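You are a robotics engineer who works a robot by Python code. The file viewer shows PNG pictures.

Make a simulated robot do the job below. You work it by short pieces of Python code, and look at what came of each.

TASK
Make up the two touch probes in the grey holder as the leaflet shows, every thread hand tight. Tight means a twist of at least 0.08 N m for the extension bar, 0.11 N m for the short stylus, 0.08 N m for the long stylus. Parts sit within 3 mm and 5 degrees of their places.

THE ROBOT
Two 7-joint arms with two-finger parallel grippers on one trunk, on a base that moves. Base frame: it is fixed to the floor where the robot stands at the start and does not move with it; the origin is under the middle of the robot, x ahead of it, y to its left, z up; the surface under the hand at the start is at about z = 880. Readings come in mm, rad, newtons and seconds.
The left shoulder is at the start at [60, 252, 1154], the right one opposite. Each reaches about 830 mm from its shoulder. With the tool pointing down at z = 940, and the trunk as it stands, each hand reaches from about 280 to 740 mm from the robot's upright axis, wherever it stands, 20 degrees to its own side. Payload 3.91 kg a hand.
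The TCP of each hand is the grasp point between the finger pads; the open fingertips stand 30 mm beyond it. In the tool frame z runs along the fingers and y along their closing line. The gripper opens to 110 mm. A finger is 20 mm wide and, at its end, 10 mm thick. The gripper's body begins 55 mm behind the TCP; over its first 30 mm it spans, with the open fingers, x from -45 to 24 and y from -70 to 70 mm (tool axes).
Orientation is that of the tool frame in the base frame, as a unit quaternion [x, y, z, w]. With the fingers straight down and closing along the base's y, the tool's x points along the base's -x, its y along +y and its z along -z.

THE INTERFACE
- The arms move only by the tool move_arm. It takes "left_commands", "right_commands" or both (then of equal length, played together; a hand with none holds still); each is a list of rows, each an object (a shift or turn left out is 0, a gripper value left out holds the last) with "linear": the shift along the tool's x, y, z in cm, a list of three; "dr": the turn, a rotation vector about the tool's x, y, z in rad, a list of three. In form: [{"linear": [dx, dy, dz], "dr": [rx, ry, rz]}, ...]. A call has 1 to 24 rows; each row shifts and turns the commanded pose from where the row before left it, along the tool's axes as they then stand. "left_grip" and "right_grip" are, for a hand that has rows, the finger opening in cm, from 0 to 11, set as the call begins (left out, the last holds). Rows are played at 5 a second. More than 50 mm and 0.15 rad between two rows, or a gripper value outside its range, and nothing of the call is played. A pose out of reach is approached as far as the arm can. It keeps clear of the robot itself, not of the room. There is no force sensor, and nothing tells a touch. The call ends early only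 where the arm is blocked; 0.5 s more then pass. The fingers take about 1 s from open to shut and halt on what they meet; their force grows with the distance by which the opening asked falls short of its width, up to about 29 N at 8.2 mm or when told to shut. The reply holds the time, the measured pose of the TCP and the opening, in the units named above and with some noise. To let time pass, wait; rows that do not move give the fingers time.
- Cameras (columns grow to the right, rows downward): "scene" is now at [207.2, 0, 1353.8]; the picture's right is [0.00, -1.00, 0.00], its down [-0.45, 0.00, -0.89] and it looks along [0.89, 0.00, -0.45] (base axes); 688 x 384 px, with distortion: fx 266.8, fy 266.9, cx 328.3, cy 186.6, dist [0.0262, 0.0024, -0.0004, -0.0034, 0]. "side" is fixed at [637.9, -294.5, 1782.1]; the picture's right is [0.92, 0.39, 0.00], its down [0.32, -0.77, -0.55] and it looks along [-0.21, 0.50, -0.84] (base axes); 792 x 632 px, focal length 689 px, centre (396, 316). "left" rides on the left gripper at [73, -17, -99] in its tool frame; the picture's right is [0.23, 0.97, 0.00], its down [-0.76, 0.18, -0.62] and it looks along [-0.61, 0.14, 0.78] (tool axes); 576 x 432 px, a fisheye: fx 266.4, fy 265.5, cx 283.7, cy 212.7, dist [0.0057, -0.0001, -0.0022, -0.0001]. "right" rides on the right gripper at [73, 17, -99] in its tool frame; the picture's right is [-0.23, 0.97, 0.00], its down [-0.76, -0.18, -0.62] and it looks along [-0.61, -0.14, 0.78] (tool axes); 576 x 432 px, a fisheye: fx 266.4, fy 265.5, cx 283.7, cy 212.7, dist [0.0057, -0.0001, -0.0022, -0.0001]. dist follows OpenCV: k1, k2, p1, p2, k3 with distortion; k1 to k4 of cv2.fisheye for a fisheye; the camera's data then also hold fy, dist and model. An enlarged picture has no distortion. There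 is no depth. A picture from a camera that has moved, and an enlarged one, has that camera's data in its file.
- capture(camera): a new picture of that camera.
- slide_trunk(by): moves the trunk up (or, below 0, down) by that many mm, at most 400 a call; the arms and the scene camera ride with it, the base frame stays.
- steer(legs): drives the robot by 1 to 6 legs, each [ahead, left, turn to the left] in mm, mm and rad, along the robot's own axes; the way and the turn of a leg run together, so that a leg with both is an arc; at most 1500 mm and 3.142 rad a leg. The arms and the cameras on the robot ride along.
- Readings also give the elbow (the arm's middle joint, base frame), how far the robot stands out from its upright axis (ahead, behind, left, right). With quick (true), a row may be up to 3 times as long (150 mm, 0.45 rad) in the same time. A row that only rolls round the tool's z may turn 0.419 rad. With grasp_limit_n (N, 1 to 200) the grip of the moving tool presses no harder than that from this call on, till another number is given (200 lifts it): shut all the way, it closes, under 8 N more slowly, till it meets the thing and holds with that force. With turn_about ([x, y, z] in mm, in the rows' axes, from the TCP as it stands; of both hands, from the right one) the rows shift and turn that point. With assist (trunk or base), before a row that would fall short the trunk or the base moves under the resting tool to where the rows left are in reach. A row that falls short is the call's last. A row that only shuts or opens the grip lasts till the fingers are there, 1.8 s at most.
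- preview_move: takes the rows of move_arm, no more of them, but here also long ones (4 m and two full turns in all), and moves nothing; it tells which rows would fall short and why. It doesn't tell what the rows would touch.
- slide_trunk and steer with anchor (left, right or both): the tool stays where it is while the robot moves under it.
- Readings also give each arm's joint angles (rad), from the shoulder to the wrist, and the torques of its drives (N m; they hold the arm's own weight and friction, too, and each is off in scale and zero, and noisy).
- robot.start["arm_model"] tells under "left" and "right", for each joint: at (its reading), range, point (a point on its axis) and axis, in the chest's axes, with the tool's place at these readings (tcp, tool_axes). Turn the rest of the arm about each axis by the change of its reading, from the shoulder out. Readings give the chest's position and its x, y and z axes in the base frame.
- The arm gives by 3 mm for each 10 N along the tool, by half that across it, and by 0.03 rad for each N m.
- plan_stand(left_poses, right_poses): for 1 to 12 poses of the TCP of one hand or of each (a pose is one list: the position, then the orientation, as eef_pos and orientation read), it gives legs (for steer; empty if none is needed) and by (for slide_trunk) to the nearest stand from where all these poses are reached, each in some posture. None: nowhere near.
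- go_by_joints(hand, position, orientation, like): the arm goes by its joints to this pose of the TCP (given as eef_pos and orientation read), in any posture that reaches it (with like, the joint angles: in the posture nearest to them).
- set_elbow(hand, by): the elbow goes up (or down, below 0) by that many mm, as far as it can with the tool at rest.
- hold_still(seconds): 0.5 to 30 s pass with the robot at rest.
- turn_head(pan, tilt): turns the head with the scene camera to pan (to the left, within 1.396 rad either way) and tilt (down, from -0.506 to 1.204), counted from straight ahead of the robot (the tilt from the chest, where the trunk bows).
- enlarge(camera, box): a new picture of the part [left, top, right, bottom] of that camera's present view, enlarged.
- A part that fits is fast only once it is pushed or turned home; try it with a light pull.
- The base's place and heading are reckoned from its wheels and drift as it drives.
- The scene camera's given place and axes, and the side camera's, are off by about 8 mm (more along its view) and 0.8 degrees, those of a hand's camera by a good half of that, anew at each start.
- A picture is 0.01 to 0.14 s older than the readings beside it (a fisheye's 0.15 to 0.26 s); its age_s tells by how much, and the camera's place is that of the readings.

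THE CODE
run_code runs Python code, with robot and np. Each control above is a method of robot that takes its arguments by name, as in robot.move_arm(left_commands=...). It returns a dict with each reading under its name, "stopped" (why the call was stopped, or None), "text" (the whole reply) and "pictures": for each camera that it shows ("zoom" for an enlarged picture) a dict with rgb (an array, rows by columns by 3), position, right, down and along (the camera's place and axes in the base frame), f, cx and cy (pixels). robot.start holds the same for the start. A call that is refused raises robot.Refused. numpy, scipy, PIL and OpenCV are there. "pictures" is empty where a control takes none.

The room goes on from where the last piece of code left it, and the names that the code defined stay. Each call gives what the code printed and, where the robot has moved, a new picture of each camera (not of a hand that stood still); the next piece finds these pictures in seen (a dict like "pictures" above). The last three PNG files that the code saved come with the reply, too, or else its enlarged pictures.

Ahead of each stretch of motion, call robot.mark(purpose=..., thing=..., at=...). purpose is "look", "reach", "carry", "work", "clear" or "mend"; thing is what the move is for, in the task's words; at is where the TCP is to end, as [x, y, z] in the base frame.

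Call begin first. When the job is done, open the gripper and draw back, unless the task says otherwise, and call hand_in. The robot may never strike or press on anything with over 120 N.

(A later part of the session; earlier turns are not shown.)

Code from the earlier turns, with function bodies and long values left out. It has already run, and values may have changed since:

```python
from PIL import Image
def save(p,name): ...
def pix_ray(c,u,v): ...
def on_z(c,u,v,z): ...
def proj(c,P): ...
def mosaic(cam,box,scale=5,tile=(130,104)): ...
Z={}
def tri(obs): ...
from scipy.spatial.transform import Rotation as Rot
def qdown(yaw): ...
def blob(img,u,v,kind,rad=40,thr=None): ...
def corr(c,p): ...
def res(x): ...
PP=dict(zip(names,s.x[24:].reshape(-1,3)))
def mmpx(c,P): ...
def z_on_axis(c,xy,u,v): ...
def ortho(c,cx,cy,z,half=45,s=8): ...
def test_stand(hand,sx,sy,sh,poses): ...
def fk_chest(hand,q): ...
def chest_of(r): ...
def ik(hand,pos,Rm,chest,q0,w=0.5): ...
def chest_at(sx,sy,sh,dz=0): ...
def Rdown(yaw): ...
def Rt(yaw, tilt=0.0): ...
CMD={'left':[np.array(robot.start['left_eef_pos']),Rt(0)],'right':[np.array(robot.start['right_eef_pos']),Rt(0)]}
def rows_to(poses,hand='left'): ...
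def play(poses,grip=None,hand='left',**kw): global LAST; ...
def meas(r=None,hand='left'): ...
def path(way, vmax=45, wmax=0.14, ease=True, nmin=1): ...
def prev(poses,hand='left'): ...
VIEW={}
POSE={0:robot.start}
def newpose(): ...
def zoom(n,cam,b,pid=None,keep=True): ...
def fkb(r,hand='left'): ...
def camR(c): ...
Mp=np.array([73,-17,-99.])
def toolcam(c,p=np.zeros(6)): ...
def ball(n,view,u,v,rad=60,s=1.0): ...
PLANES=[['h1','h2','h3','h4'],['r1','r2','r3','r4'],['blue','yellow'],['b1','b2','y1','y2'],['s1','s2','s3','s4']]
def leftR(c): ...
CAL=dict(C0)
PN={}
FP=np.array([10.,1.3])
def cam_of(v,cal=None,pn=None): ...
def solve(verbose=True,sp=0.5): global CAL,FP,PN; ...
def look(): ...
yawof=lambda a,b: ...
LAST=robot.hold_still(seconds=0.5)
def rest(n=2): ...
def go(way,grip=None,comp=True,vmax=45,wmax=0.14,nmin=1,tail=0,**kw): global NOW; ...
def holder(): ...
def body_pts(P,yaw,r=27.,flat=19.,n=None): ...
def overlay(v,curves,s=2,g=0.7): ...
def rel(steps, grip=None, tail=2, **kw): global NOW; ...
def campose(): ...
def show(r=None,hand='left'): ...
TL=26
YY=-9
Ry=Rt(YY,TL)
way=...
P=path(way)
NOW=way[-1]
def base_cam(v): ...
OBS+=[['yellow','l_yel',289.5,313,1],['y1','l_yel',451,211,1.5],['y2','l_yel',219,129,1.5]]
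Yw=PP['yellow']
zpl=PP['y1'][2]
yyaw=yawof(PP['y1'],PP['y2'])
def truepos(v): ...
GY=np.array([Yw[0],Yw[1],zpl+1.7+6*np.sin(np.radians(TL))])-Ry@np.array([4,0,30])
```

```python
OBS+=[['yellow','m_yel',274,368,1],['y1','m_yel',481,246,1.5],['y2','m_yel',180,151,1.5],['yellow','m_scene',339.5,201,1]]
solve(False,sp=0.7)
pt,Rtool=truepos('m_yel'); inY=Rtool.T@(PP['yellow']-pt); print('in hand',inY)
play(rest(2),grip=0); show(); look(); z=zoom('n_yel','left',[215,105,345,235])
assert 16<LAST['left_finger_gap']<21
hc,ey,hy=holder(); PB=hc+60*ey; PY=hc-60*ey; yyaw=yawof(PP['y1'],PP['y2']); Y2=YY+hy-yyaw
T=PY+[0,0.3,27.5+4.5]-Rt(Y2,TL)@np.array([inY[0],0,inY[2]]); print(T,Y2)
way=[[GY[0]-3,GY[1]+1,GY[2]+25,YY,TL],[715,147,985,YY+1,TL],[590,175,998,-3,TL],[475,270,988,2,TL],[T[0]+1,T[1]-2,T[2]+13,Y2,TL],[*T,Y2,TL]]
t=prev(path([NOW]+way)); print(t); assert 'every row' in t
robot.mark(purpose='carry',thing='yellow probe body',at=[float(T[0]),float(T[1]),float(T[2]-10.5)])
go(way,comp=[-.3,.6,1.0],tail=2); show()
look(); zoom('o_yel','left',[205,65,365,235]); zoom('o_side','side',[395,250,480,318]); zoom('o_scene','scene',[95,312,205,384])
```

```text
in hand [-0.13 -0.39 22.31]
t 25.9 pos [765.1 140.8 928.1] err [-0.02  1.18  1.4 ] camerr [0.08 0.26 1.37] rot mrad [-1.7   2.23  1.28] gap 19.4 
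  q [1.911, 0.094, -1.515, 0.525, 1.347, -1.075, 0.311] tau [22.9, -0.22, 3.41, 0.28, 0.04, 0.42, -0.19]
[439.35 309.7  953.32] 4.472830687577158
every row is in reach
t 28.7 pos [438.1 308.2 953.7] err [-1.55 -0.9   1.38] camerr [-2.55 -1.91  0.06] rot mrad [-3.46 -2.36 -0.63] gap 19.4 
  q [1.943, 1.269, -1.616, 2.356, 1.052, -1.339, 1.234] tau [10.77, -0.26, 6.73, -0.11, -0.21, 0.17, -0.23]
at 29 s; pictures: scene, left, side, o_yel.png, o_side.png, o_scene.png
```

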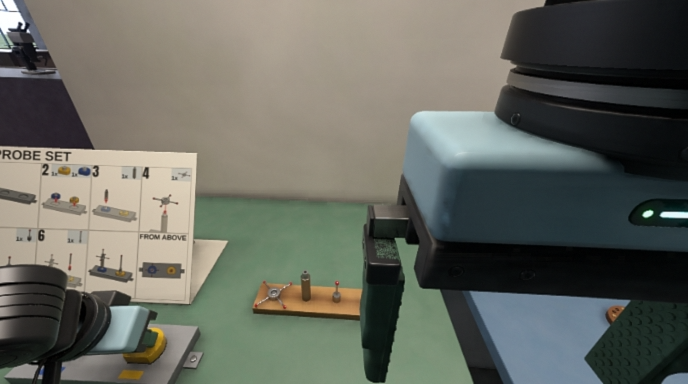

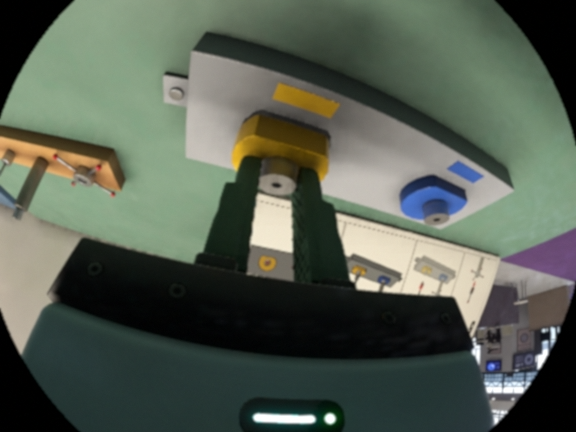

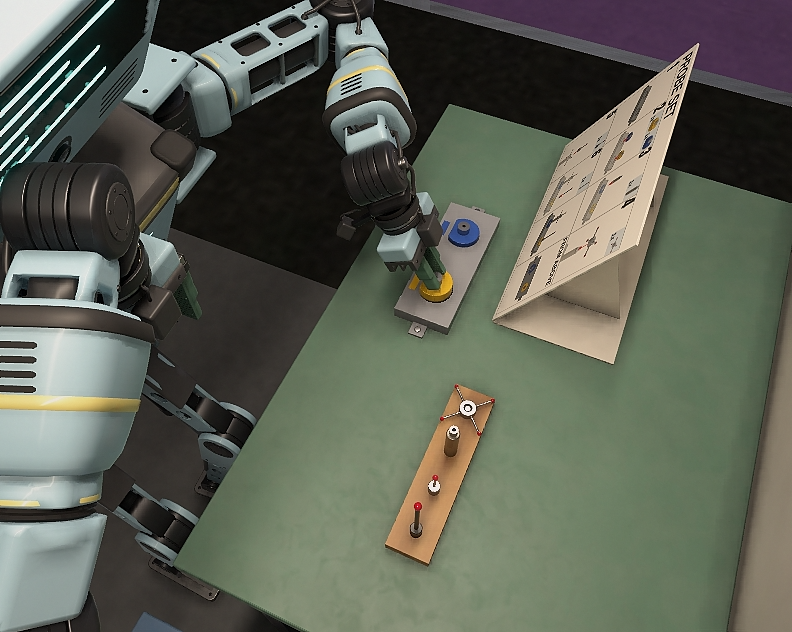

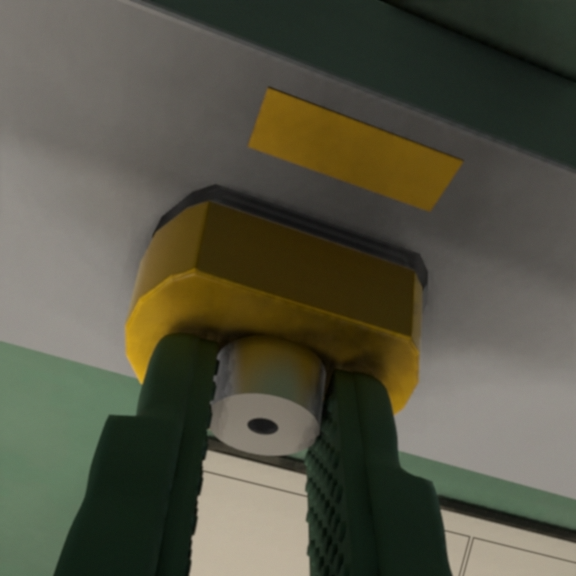

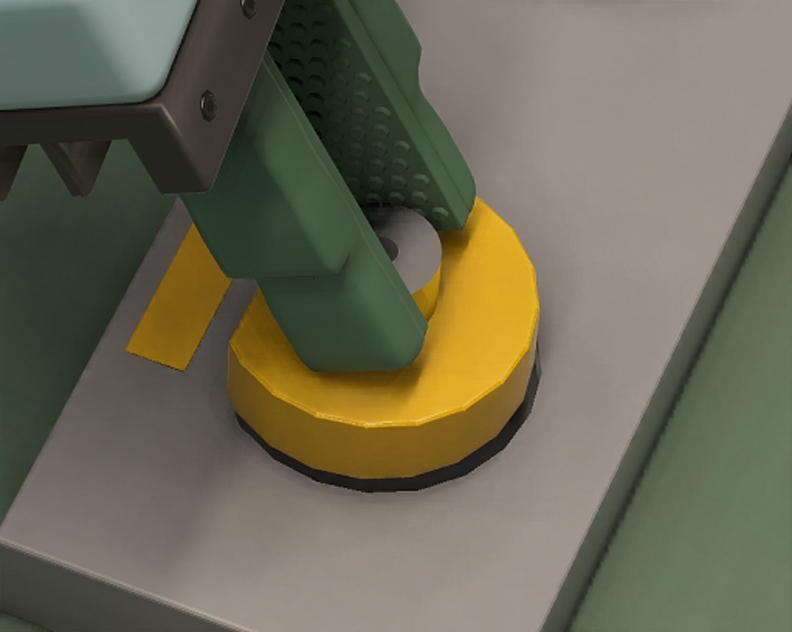

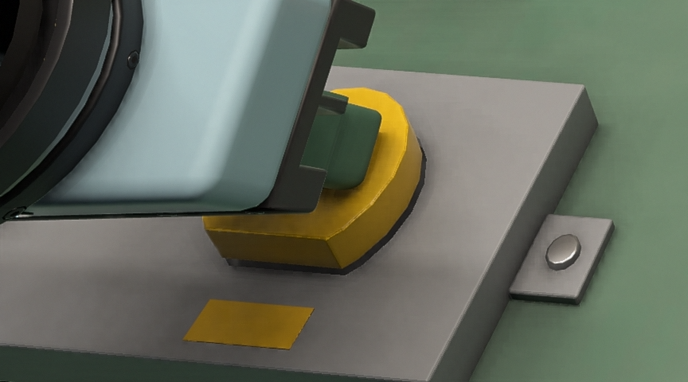

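```python
OBS+=[['Y3','o_yel',269,88,1],['Y4','o_yel',463,160,1],['Y1','o_yel',430,211,1],['Y2','o_yel',249,147,1],
['Y1','o_scene',210,299,1],['Y2','o_scene',313,308,1],['Y3','o_scene',290,349,1],['Y4','o_scene',183,341,1],['h2','o_scene',583,85,1.5],
['Y3','o_side',125,351,1],['Y2','o_side',184,371,1],['oy','o_yel',263,426,1],['oy','o_side',386,250,1.5],
['oy2','o_yel',196,270,1.5],['oy2','o_side',231,343,1.5],['oy2','o_scene',328,238,1.5]]
PLANES[0]+=['Y2']
solve(False,sp=0.7); hc,ey,hy=holder(); PB=hc+60*ey; PY=hc-60*ey; print(PY,PP['oy'],PP['oy']-PY,hy,PN[('left',max(POSE))])
cur=[(body_pts(PY+[0,.3,0],hy,27.4,19.5),(255,0,0)),(body_pts(PP['oy']-[0,0,12.6],hy),(0,255,0)),(body_pts(PP['oy']-[0,0,27.5],hy),(0,0,255))]
a=overlay('o_side',cur)[300:1050,380:1150]; b=overlay('o_yel',cur)[300:1050,200:900]; Image.fromarray(np.hstack([a,b])).save('o.png')
zoom('o_blue','left',[395,155,490,235]); zoom('o_sblue','side',[435,205,495,265])
```

```text
[449.32 309.98 901.03] [449.08 309.47 932.65] [-0.24 -0.51 31.62] -1.407573181956464 [-0.29  0.63  0.57  0.   -0.    0.  ]
at 29 s; pictures: o.png, o_blue.png, o_sblue.png
```

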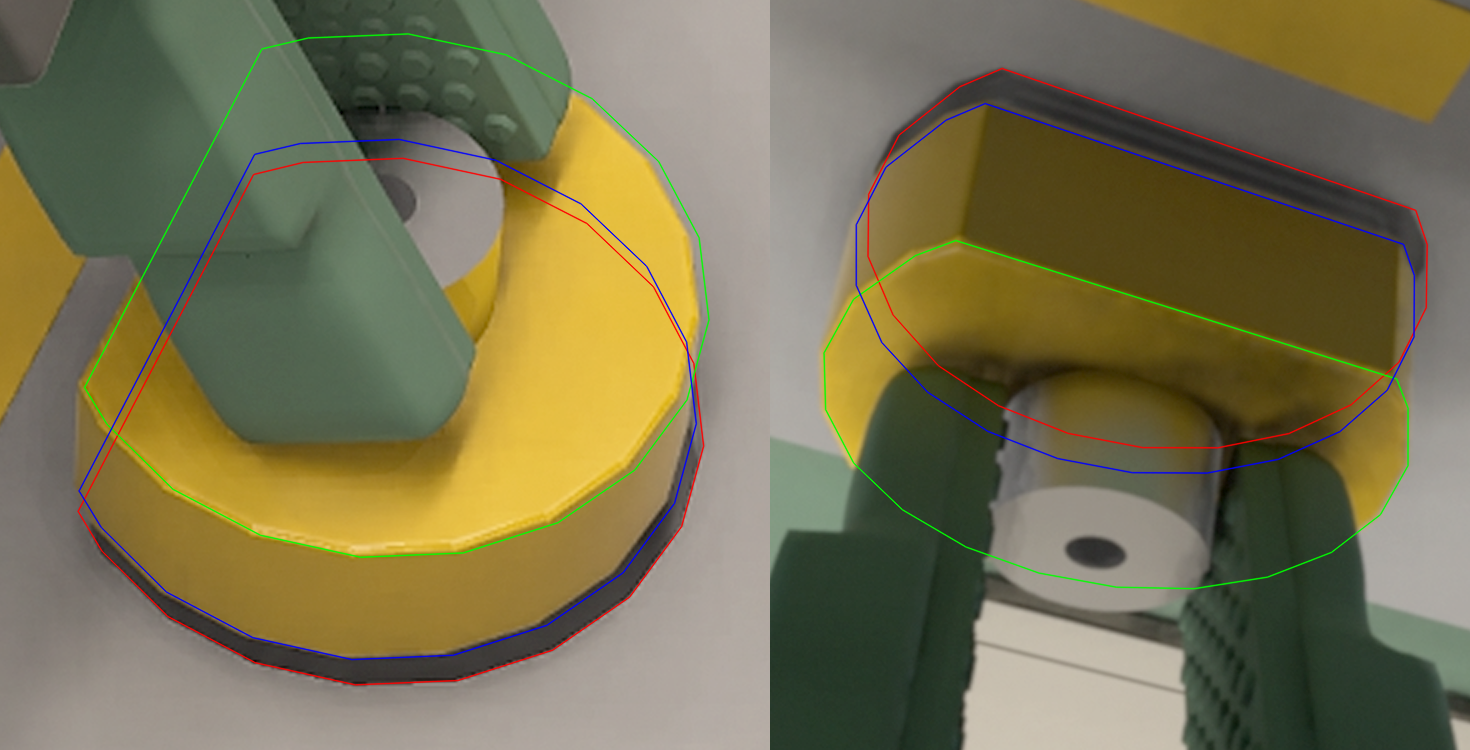

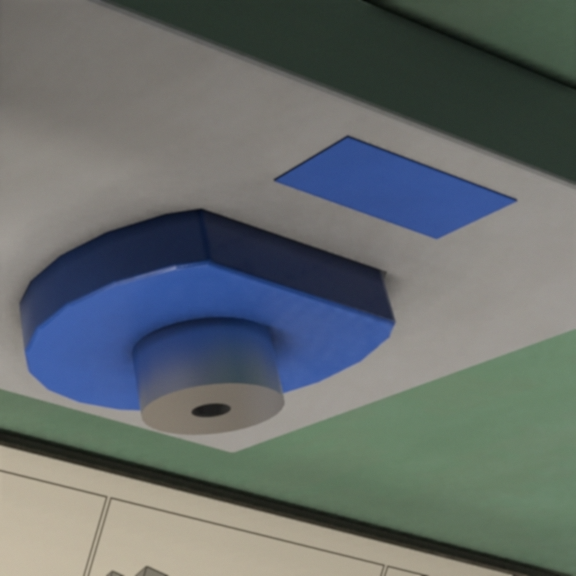

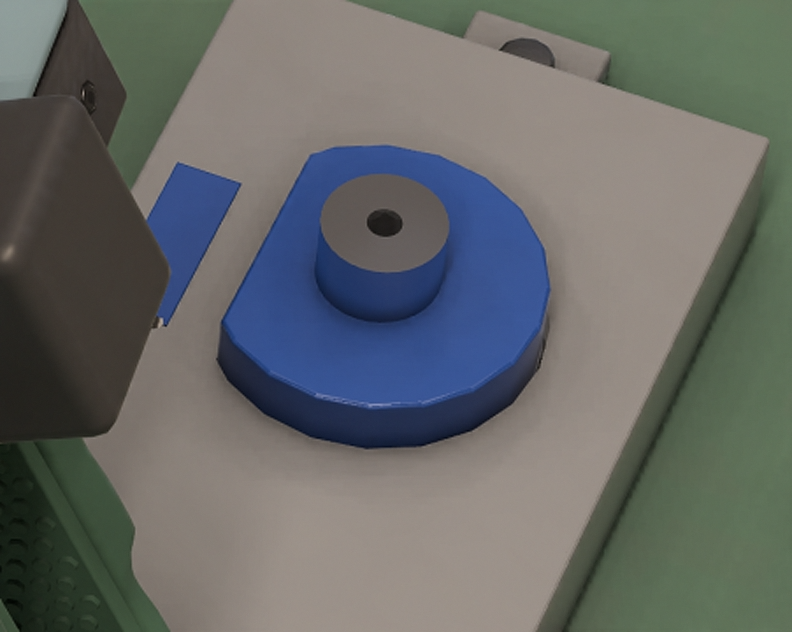

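```python
OBS+=[['BH','o_blue',211,410,1],['BH','o_sblue',384.5,222.5,1],['L1','o_blue',516,200,1.5],['L2','o_blue',437,238,1.5],['L3','o_blue',274,180,1.5],['L4','o_blue',349,136,1.5],['h3','o_blue',233,452,2],
['BH','l_scene',297.5,141,1],['L1','l_scene',155.5,315,1],['L2','l_scene',191.5,275.5,1],['L3','l_scene',293,284,1],['L4','l_scene',258.5,323.5,1],['L1','o_sblue',178,163,1],['L2','o_sblue',241,184,1],['h3','o_sblue',769,139,1.5]]
rel([(.5,.9,-1),(.5,1.0,-2.5),(.5,1.0,-4.5),(.5,1.0,-6.7)]); show()
look(); zoom('p_yel','left',[205,65,365,235]); zoom('p_side','side',[395,250,480,318])
```

```text
t 30.1 pos [439.2 310.3 948.3] err [-0.95  0.2   2.68] camerr [-1.84 -0.5   1.84] rot mrad [-2.67 -1.   -0.03] gap 19.4 
  q [1.983, 1.267, -1.681, 2.349, 1.042, -1.312, 1.241] tau [10.07, -0.19, 6.36, 0.2, -0.57, 0.25, -0.15]
at 30 s; pictures: scene, left, side, p_yel.png, p_side.png
```

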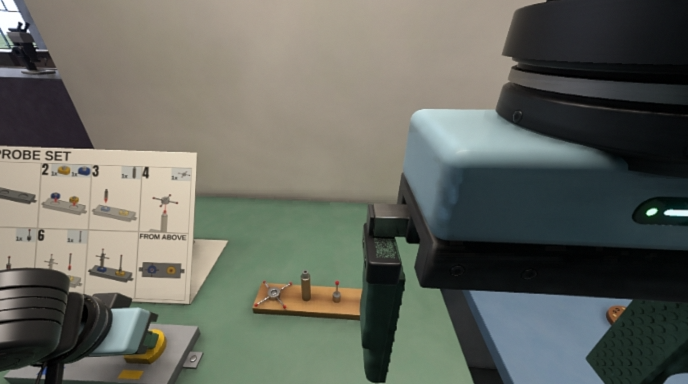

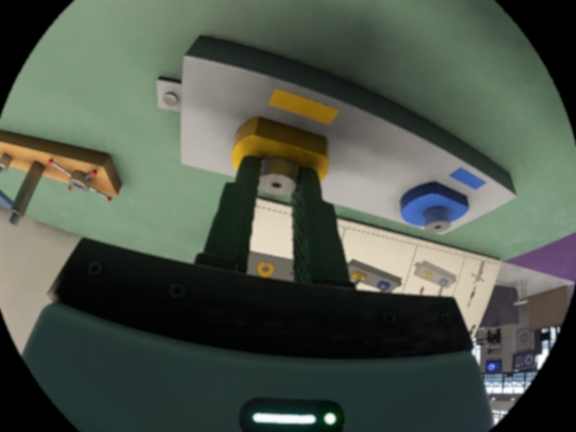

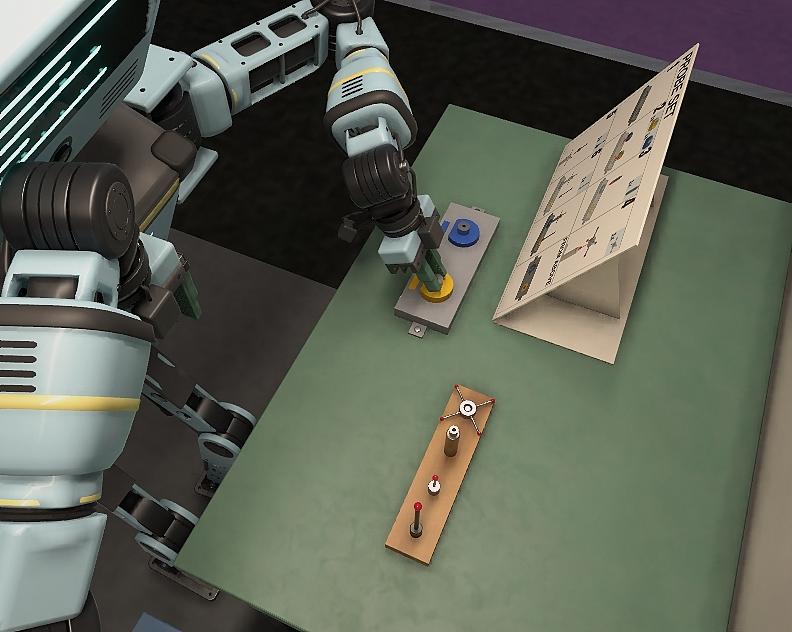

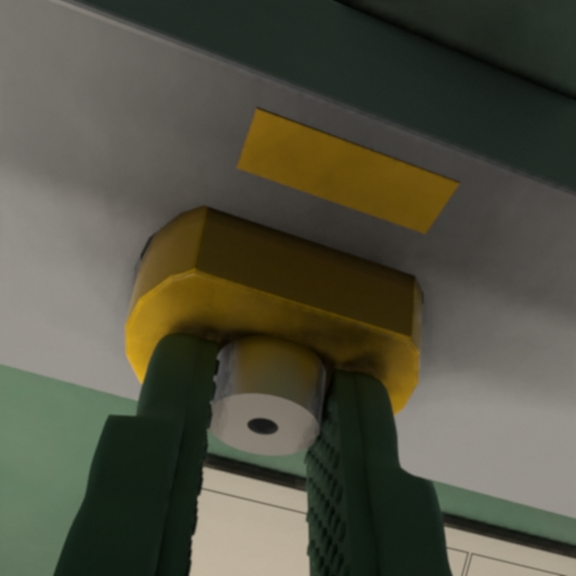

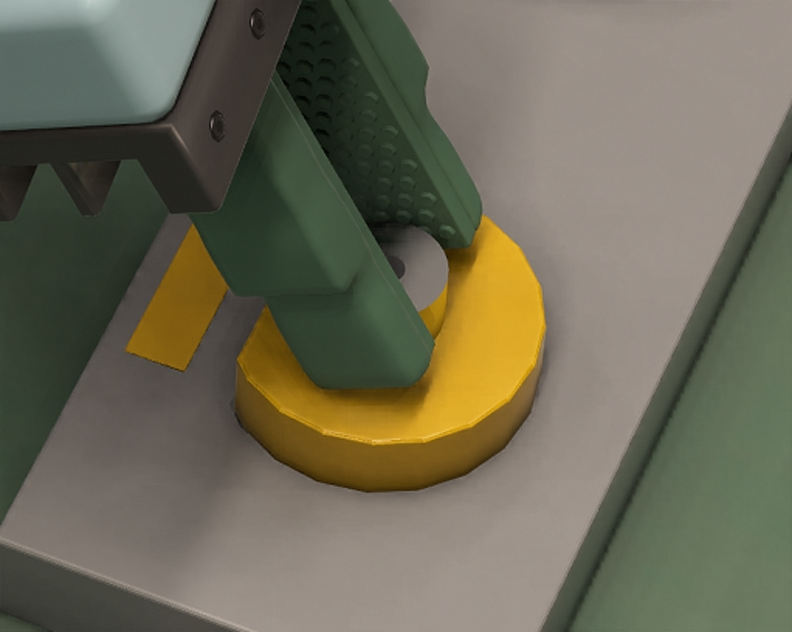

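```python
OBS+=[['Y3','p_yel',257.5,108,1],['Y4','p_yel',459,182,1],['Y1','p_yel',425,234,1],['Y2','p_yel',237,168,1],['py','p_yel',263,426,1],['py','p_side',393,268,1.5]]
solve(False,sp=0.7); hc,ey,hy=holder(); PB=hc+60*ey; PY=hc-60*ey; print(PP['py']-PY,PP['py']-PP['oy'],'BH',PP['BH'],PP['BH']-PB)
cur=[(body_pts(PY+[0,.3,0],hy,27.4,19.5),(255,0,0)),(body_pts(PP['py']-[0,0,12.6],hy),(0,255,0))]
a=overlay('p_side',cur)[300:1050,380:1150]; b=overlay('p_yel',cur)[300:1050,200:900]; Image.fromarray(np.hstack([a,b])).save('o.png')
```

```text
[ 0.78  0.76 25.26] [ 1.03  1.3  -6.26] BH [451.9  429.67 923.4 ] [-0.31 -0.36 22.01]
at 30 s; pictures: o.png
```

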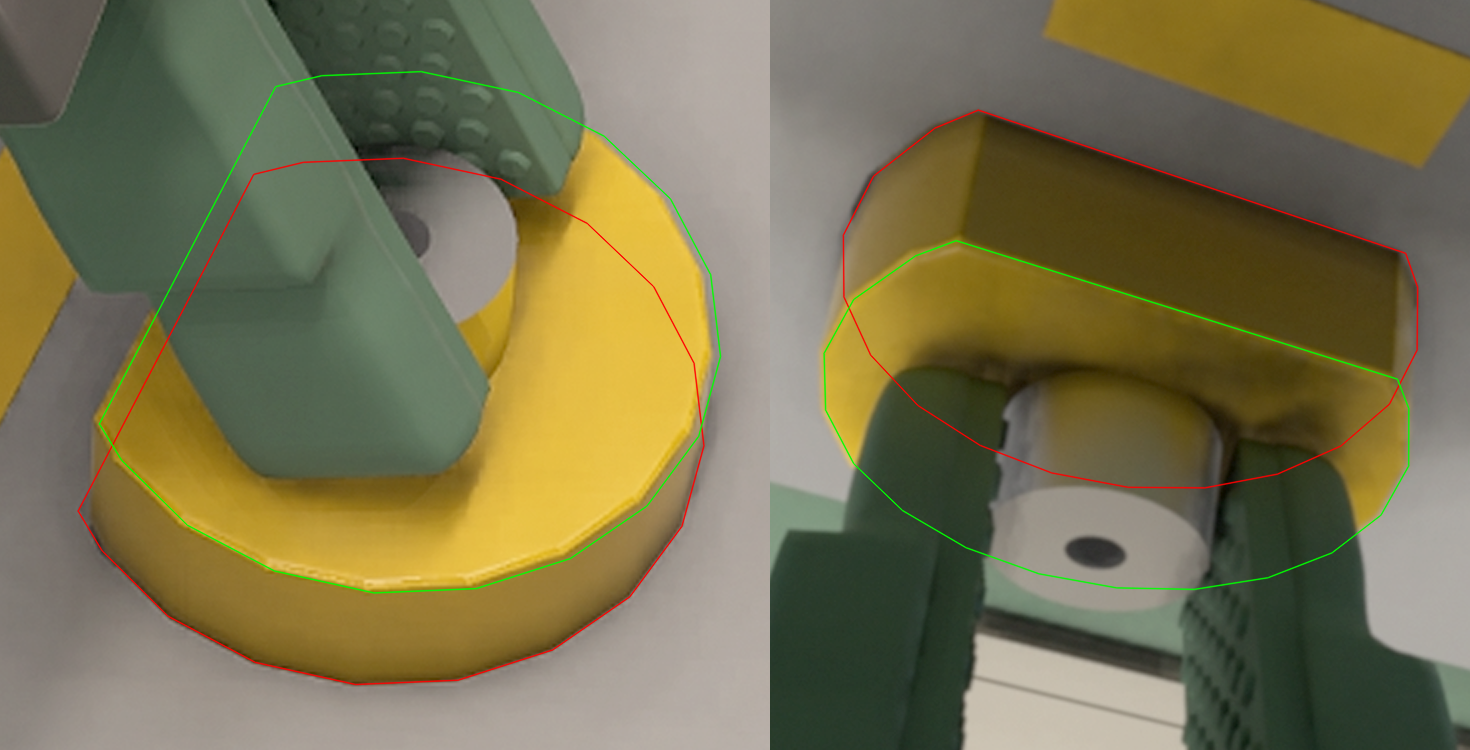

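```python
robot.mark(purpose='work',thing='yellow probe body',at=[439,310,944])
rel([(-.3,-.3,-1.8),(-.3,-.4,-3.6),(-.3,-.4,-5.4)],tail=1); show()
look(); zoom('q_yel','left',[205,65,365,235]); zoom('q_side','side',[395,250,480,318])
```

```text
t 31.0 pos [438.4 309.1 942.7] err [-1.45 -0.6   2.48] camerr [-1.3  -1.04  5.02] rot mrad [-2.34 -5.45  0.34] gap 19.4 
  q [1.972, 1.265, -1.682, 2.349, 1.025, -1.306, 1.248] tau [7.85, 0.17, 4.9, 0.69, 0.05, 0.42, -0.13]
at 31 s; pictures: scene, left, side, q_yel.png, q_side.png
```

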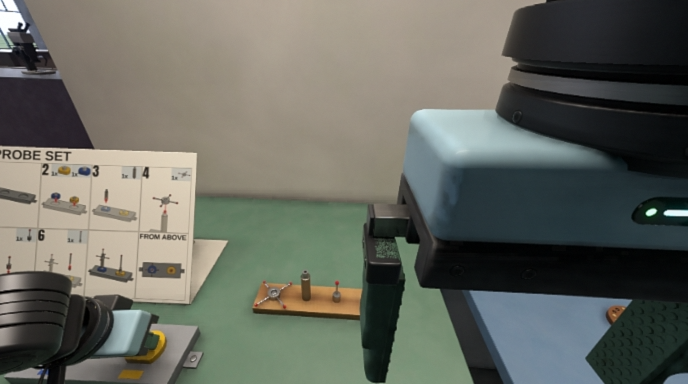

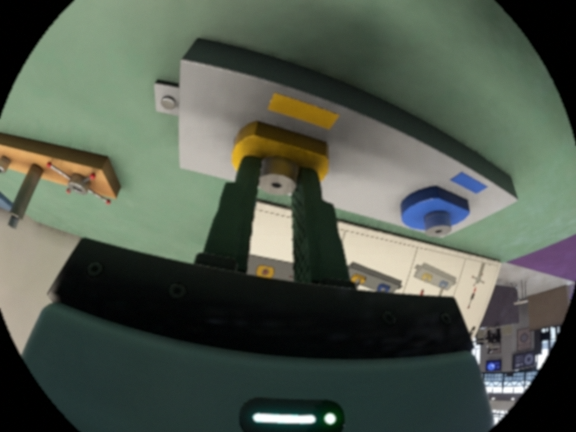

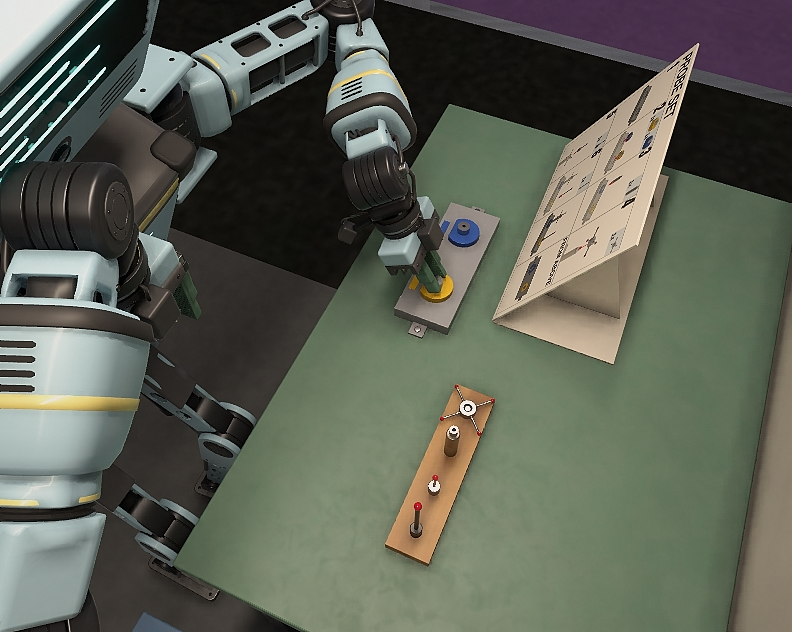

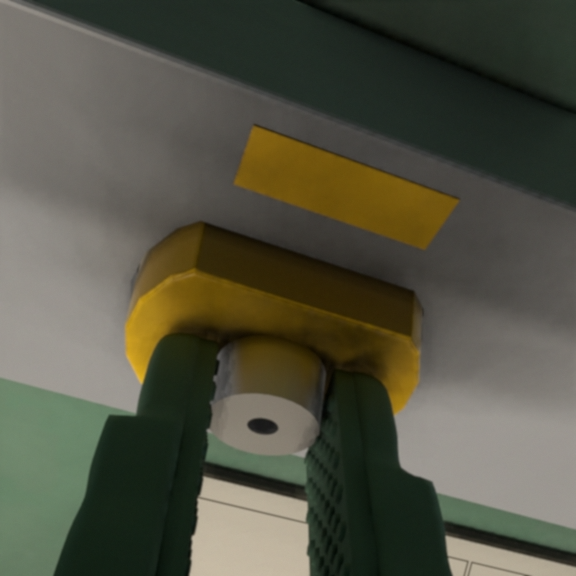

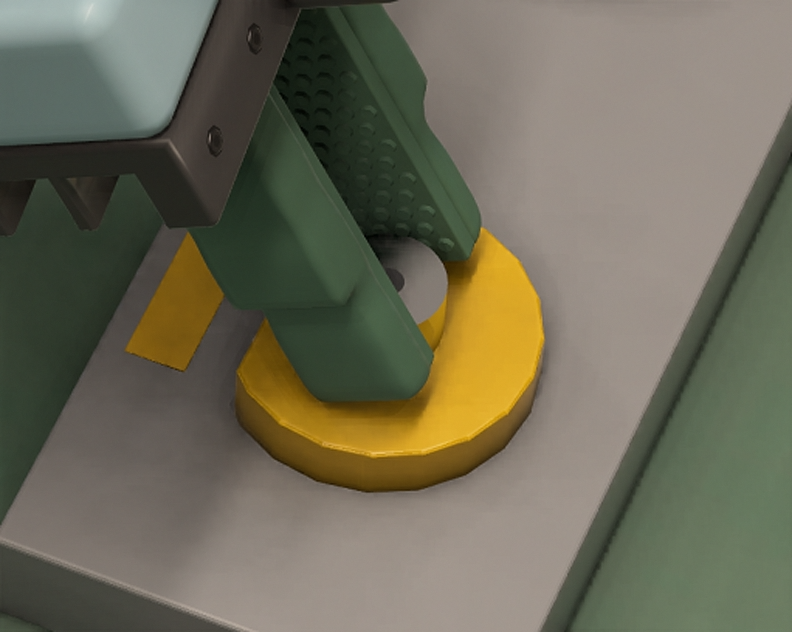

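```python
robot.mark(purpose='clear',thing='yellow probe body',at=[437,306,985])
rel([(0,0,2)],grip=34,tail=0)
E=PP['ext']; print(E); ZE=E[2]-12.5-30+30   # fingertips 30 mm under the shoulder
way=[[NOW[0]-3,NOW[1],980,Y2+2,TL],[470,235,1025,22,14],[545,95,1030,55,1],[E[0],E[1]+1,1005,62,0],[E[0],E[1],975,62,0],[E[0],E[1],ZE,62,0]]
t=prev(path([NOW]+way)); print(t); assert 'every row' in t
robot.mark(purpose='reach',thing='extension bar',at=[float(E[0]),float(E[1]),float(ZE)])
go(way,comp=[-.2,.3,1.3],vmax=40,tail=2); show()
look(); zoom('r_ext','left',[215,125,345,255]); print(proj(cam_of('r_ext'),[PP['ext']])); zoom('r_side','side',[395,250,480,318]); zoom('r_scene','scene',[95,312,205,384])
```

```text
[562.86  67.46 967.19]
every row is in reach
t 34.6 pos [563.6  68.5 955.5] err [0.54 1.34 2.11] camerr [ 0.93 -0.42  2.78] rot mrad [-0.05  1.36  0.54] gap 34.5 
  q [2.0, 0.295, -1.585, 1.353, 1.569, -1.553, 2.14] tau [19.65, 0.33, 6.85, 0.02, 0.07, 0.14, -0.21]
[[276.88 455.82]]
at 35 s; pictures: scene, left, side, r_ext.png, r_side.png, r_scene.png
```

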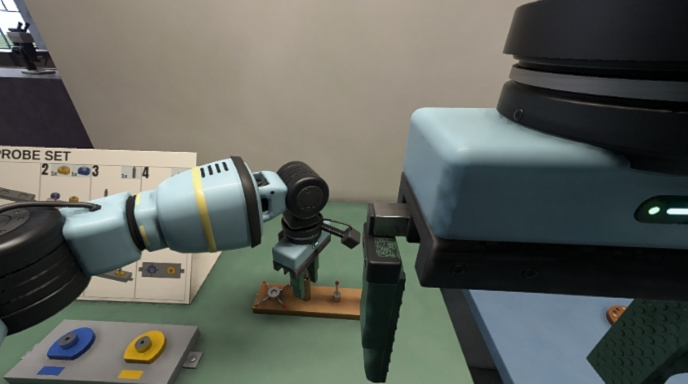

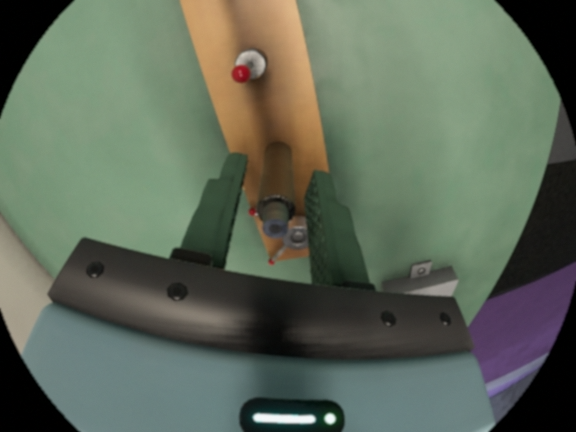

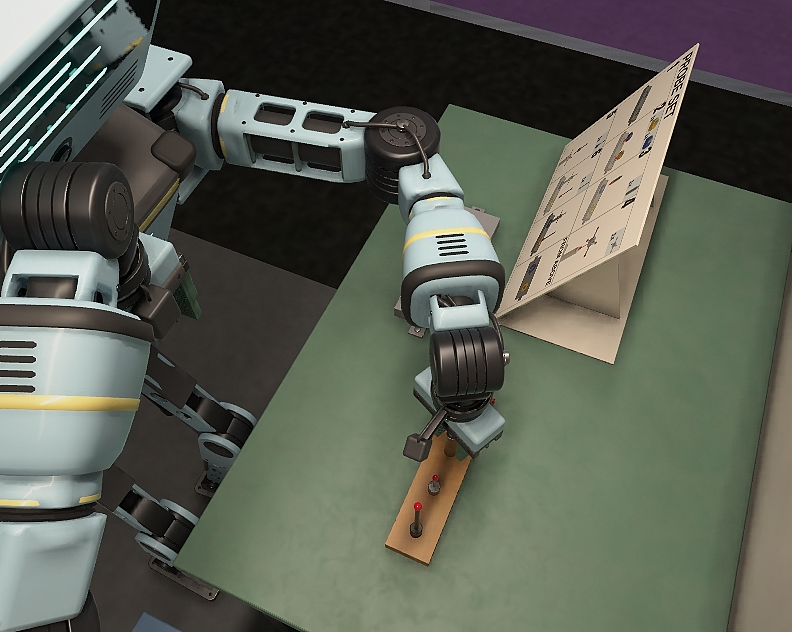

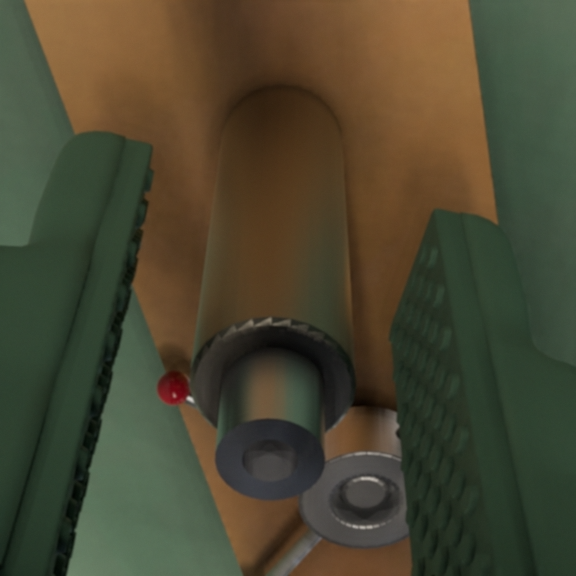

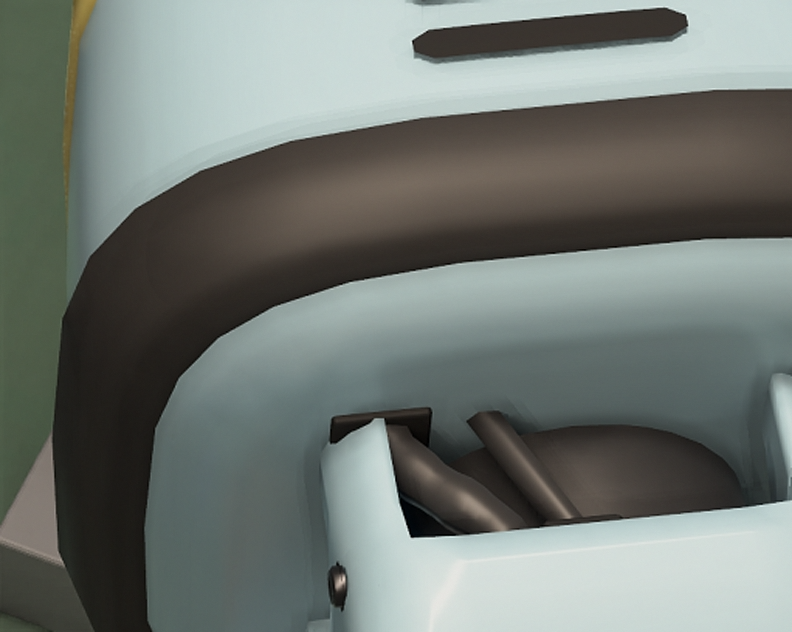

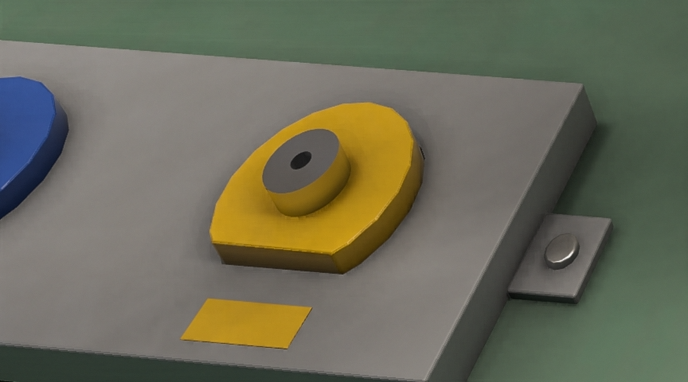

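```python
OBS+=[['ext','r_ext',270.3,459,1],['star','r_ext',361,499,2],['YH','r_scene',300.5,160.5,1],['YH','q_side',391,281,1.5],['YH','q_yel',263,426,1.5],
['Y3','q_yel',254,125,1],['Y4','q_yel',460,199,1],['Y1','q_yel',426,249,1],['Y2','q_yel',234,184,1],
['Y1','r_scene',207.5,298.5,1],['Y2','r_scene',311,307.5,1],['Y3','r_scene',287.5,348.5,1],['Y4','r_scene',180.5,340,1]]
print(proj(cam_of('r_ext'),[PP['s3'],PP['s4']])); print(ball('s3','r_ext',174,388,rad=30,s=2))
zoom('r_short','left',[210,35,290,105],keep=False); uv=proj(cam_of('r_short'),PP['short'])[0]; print(uv,ball('short','r_short',*uv,rad=110,s=1.5))
solve(False,sp=0.7); print(CAL['left'][:3],np.degrees(CAL['left'][3:]),FP,PN[('left',max(POSE))]); hc,ey,hy=holder(); PB=hc+60*ey; PY=hc-60*ey; print('YH',PP['YH'],PP['YH']-PY,'BH',PP['BH'])
pt,Rtool=truepos('r_ext'); print(pt,pt-CMD['left'][0],'in hand',Rtool.T@(PP['ext']-pt),PP['ext'])
def circ(P,r,n=48,axis=None):
    a=np.linspace(0,2*np.pi,n,endpoint=False); C=np.stack([r*np.cos(a),r*np.sin(a),0*a],1)
    if axis is not None: C=Rot.align_vectors([axis],[[0,0,1]])[0].apply(C)
    return np.array(P)+C
E=PP['ext']; Image.fromarray(overlay('r_ext',[(circ(E,5.5),(255,0,0)),(circ(E-[0,0,12.5],8.75),(0,255,0)),(circ([E[0],E[1],PP['r1'][2]],8.75),(0,255,255))])[100:1100,300:850]).save('o.png'); print(E[2]-PP['r1'][2])
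```

```text
[[179.35 386.19]
 [504.16 328.43]]
(np.float64(173.17458279845957), np.float64(388.0500641848524), array([30.56, 32.65]))
[265.27 349.92] (np.float64(251.21471019526126), np.float64(344.8051246430501), array([117.94, 140.06]))
[ 2.88 -3.01  4.16] [-0.05  0.32 -0.8 ] [9.92 0.83] [-0.52  0.11 -0.46  0.    0.    0.  ]
YH [449.91 310.69 922.85] [ 0.5   0.77 21.71] BH [452.02 429.51 923.17]
[563.19  67.92 955.31] [0.13 0.76 1.92] in hand [  0.7   -0.03 -11.89] [562.91  67.29 967.21]
72.19967141052746
at 35 s; pictures: o.png
```

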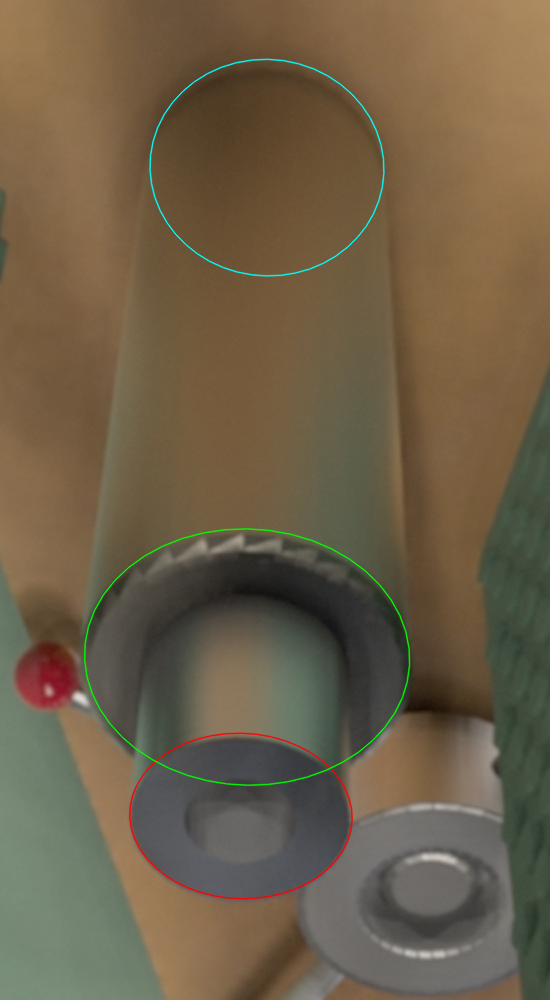

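```python
rel([(-.33,-.62,0)],grip=0,tail=2); show(); assert 14<LAST['left_finger_gap']<19
look(); zoom('s_ext','left',[215,125,345,255])
BH=PP['BH']; YS=126
way=[[E[0],E[1],970,62,0],[E[0]-3,E[1]+8,1000,64,0],[505,220,1028,92,0],[458,400,1022,122,0],[BH[0],BH[1]-1,1006,YS,0],[BH[0],BH[1],996,YS,0]]
t=prev(path([NOW]+way)); print(t); assert 'every row' in t
robot.mark(purpose='carry',thing='extension bar',at=[float(BH[0]),float(BH[1]),989])
go([way[0]],comp=[.1,.7,1.9],vmax=8); 
go(way[1:],comp=[-.3,.6,1.2],tail=2); show(); print(LAST['text'].split('\n')[13:15])
look(); zoom('t_ext','left',[205,75,365,255]); zoom('t_side','side',[430,180,505,250]); zoom('t_scene','scene',[15,300,115,384])
```

```text
t 35.6 pos [563.5  68.6 955.4] err [0.77 2.06 2.01] camerr [1.2  0.25 2.75] rot mrad [-0.53  1.07  0.42] gap 16.8 
  q [2.0, 0.297, -1.585, 1.353, 1.569, -1.553, 2.14] tau [19.92, 0.49, 7.17, -0.06, 0.13, 0.13, -0.19]
every row is in reach
t 39.3 pos [451.6 428.8 995.5] err [-0.72 -0.11  0.7 ] camerr [-0.96 -0.6   0.15] rot mrad [-0.22 -0.61  0.6 ] gap 16.8 
  q [2.08, 1.307, -1.548, 1.862, 1.613, -1.649, 2.756] tau [11.45, -1.45, 7.6, -0.49, 0.22, 0.05, -0.22]
["left joints allow a turn about the tool's z of: [5.76, -0.175]", 'trunk travel left (down, up): [-416.0, 98.0]']
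at 39 s; pictures: scene, left, side, t_ext.png, t_side.png, t_scene.png
```

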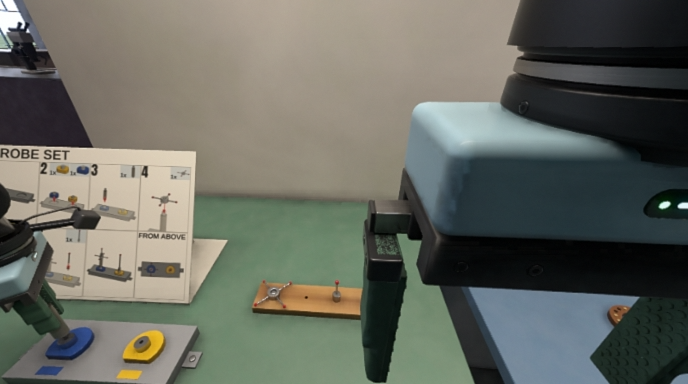

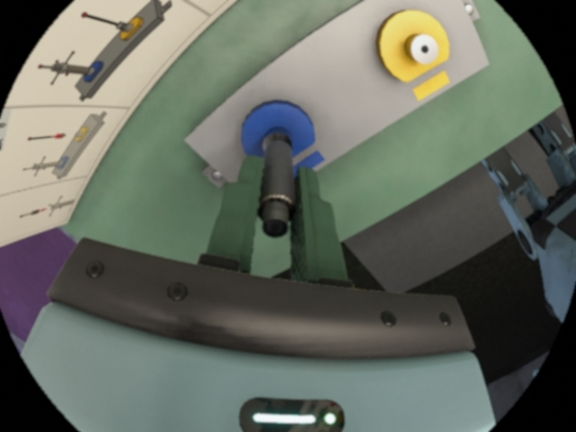

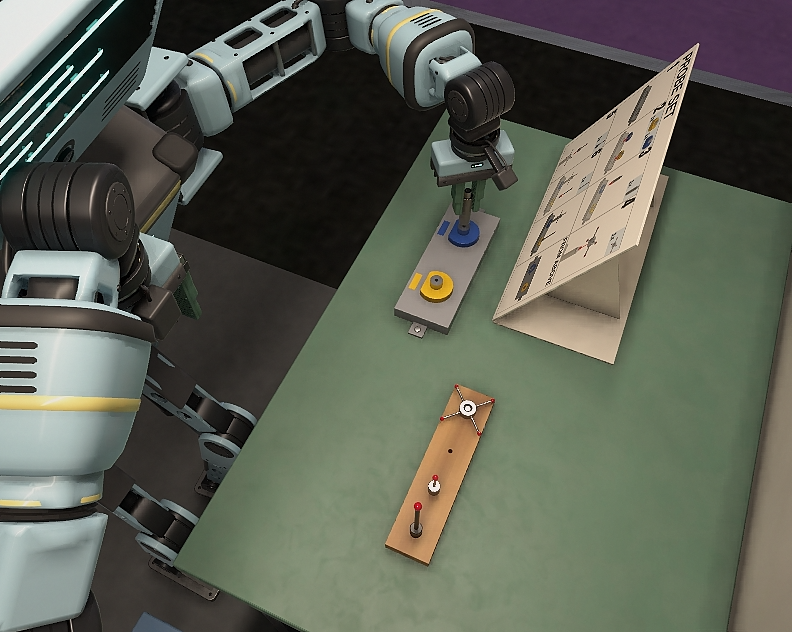

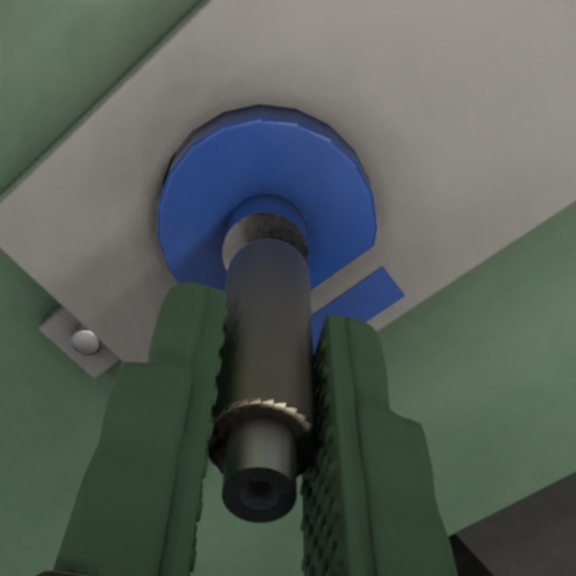

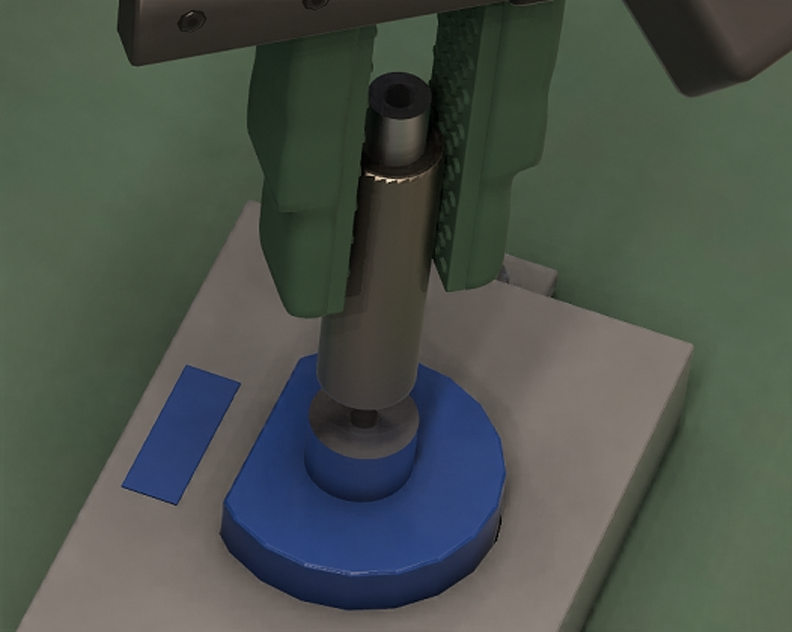

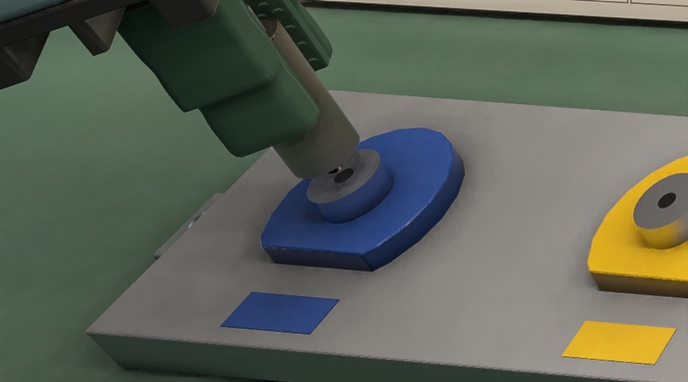

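```python
zoom('t_yel','left',[380,15,480,110],keep=False); c=cam_of('t_yel'); print(proj(c,[PP[k] for k in('YH','Y1','Y2','Y3','Y4')]))
save(Z['t_yel'],'z1.png')
zoom('t_sc2','scene',[48,324,84,352]); zoom('t_sd2','side',[448,212,480,240])
```

```text
[[198.62 306.85]
 [118.93 484.1 ]
 [266.34 381.4 ]
 [278.28 426.27]
 [135.45 523.58]]
at 39 s; pictures: z1.png, t_sc2.png, t_sd2.png
```

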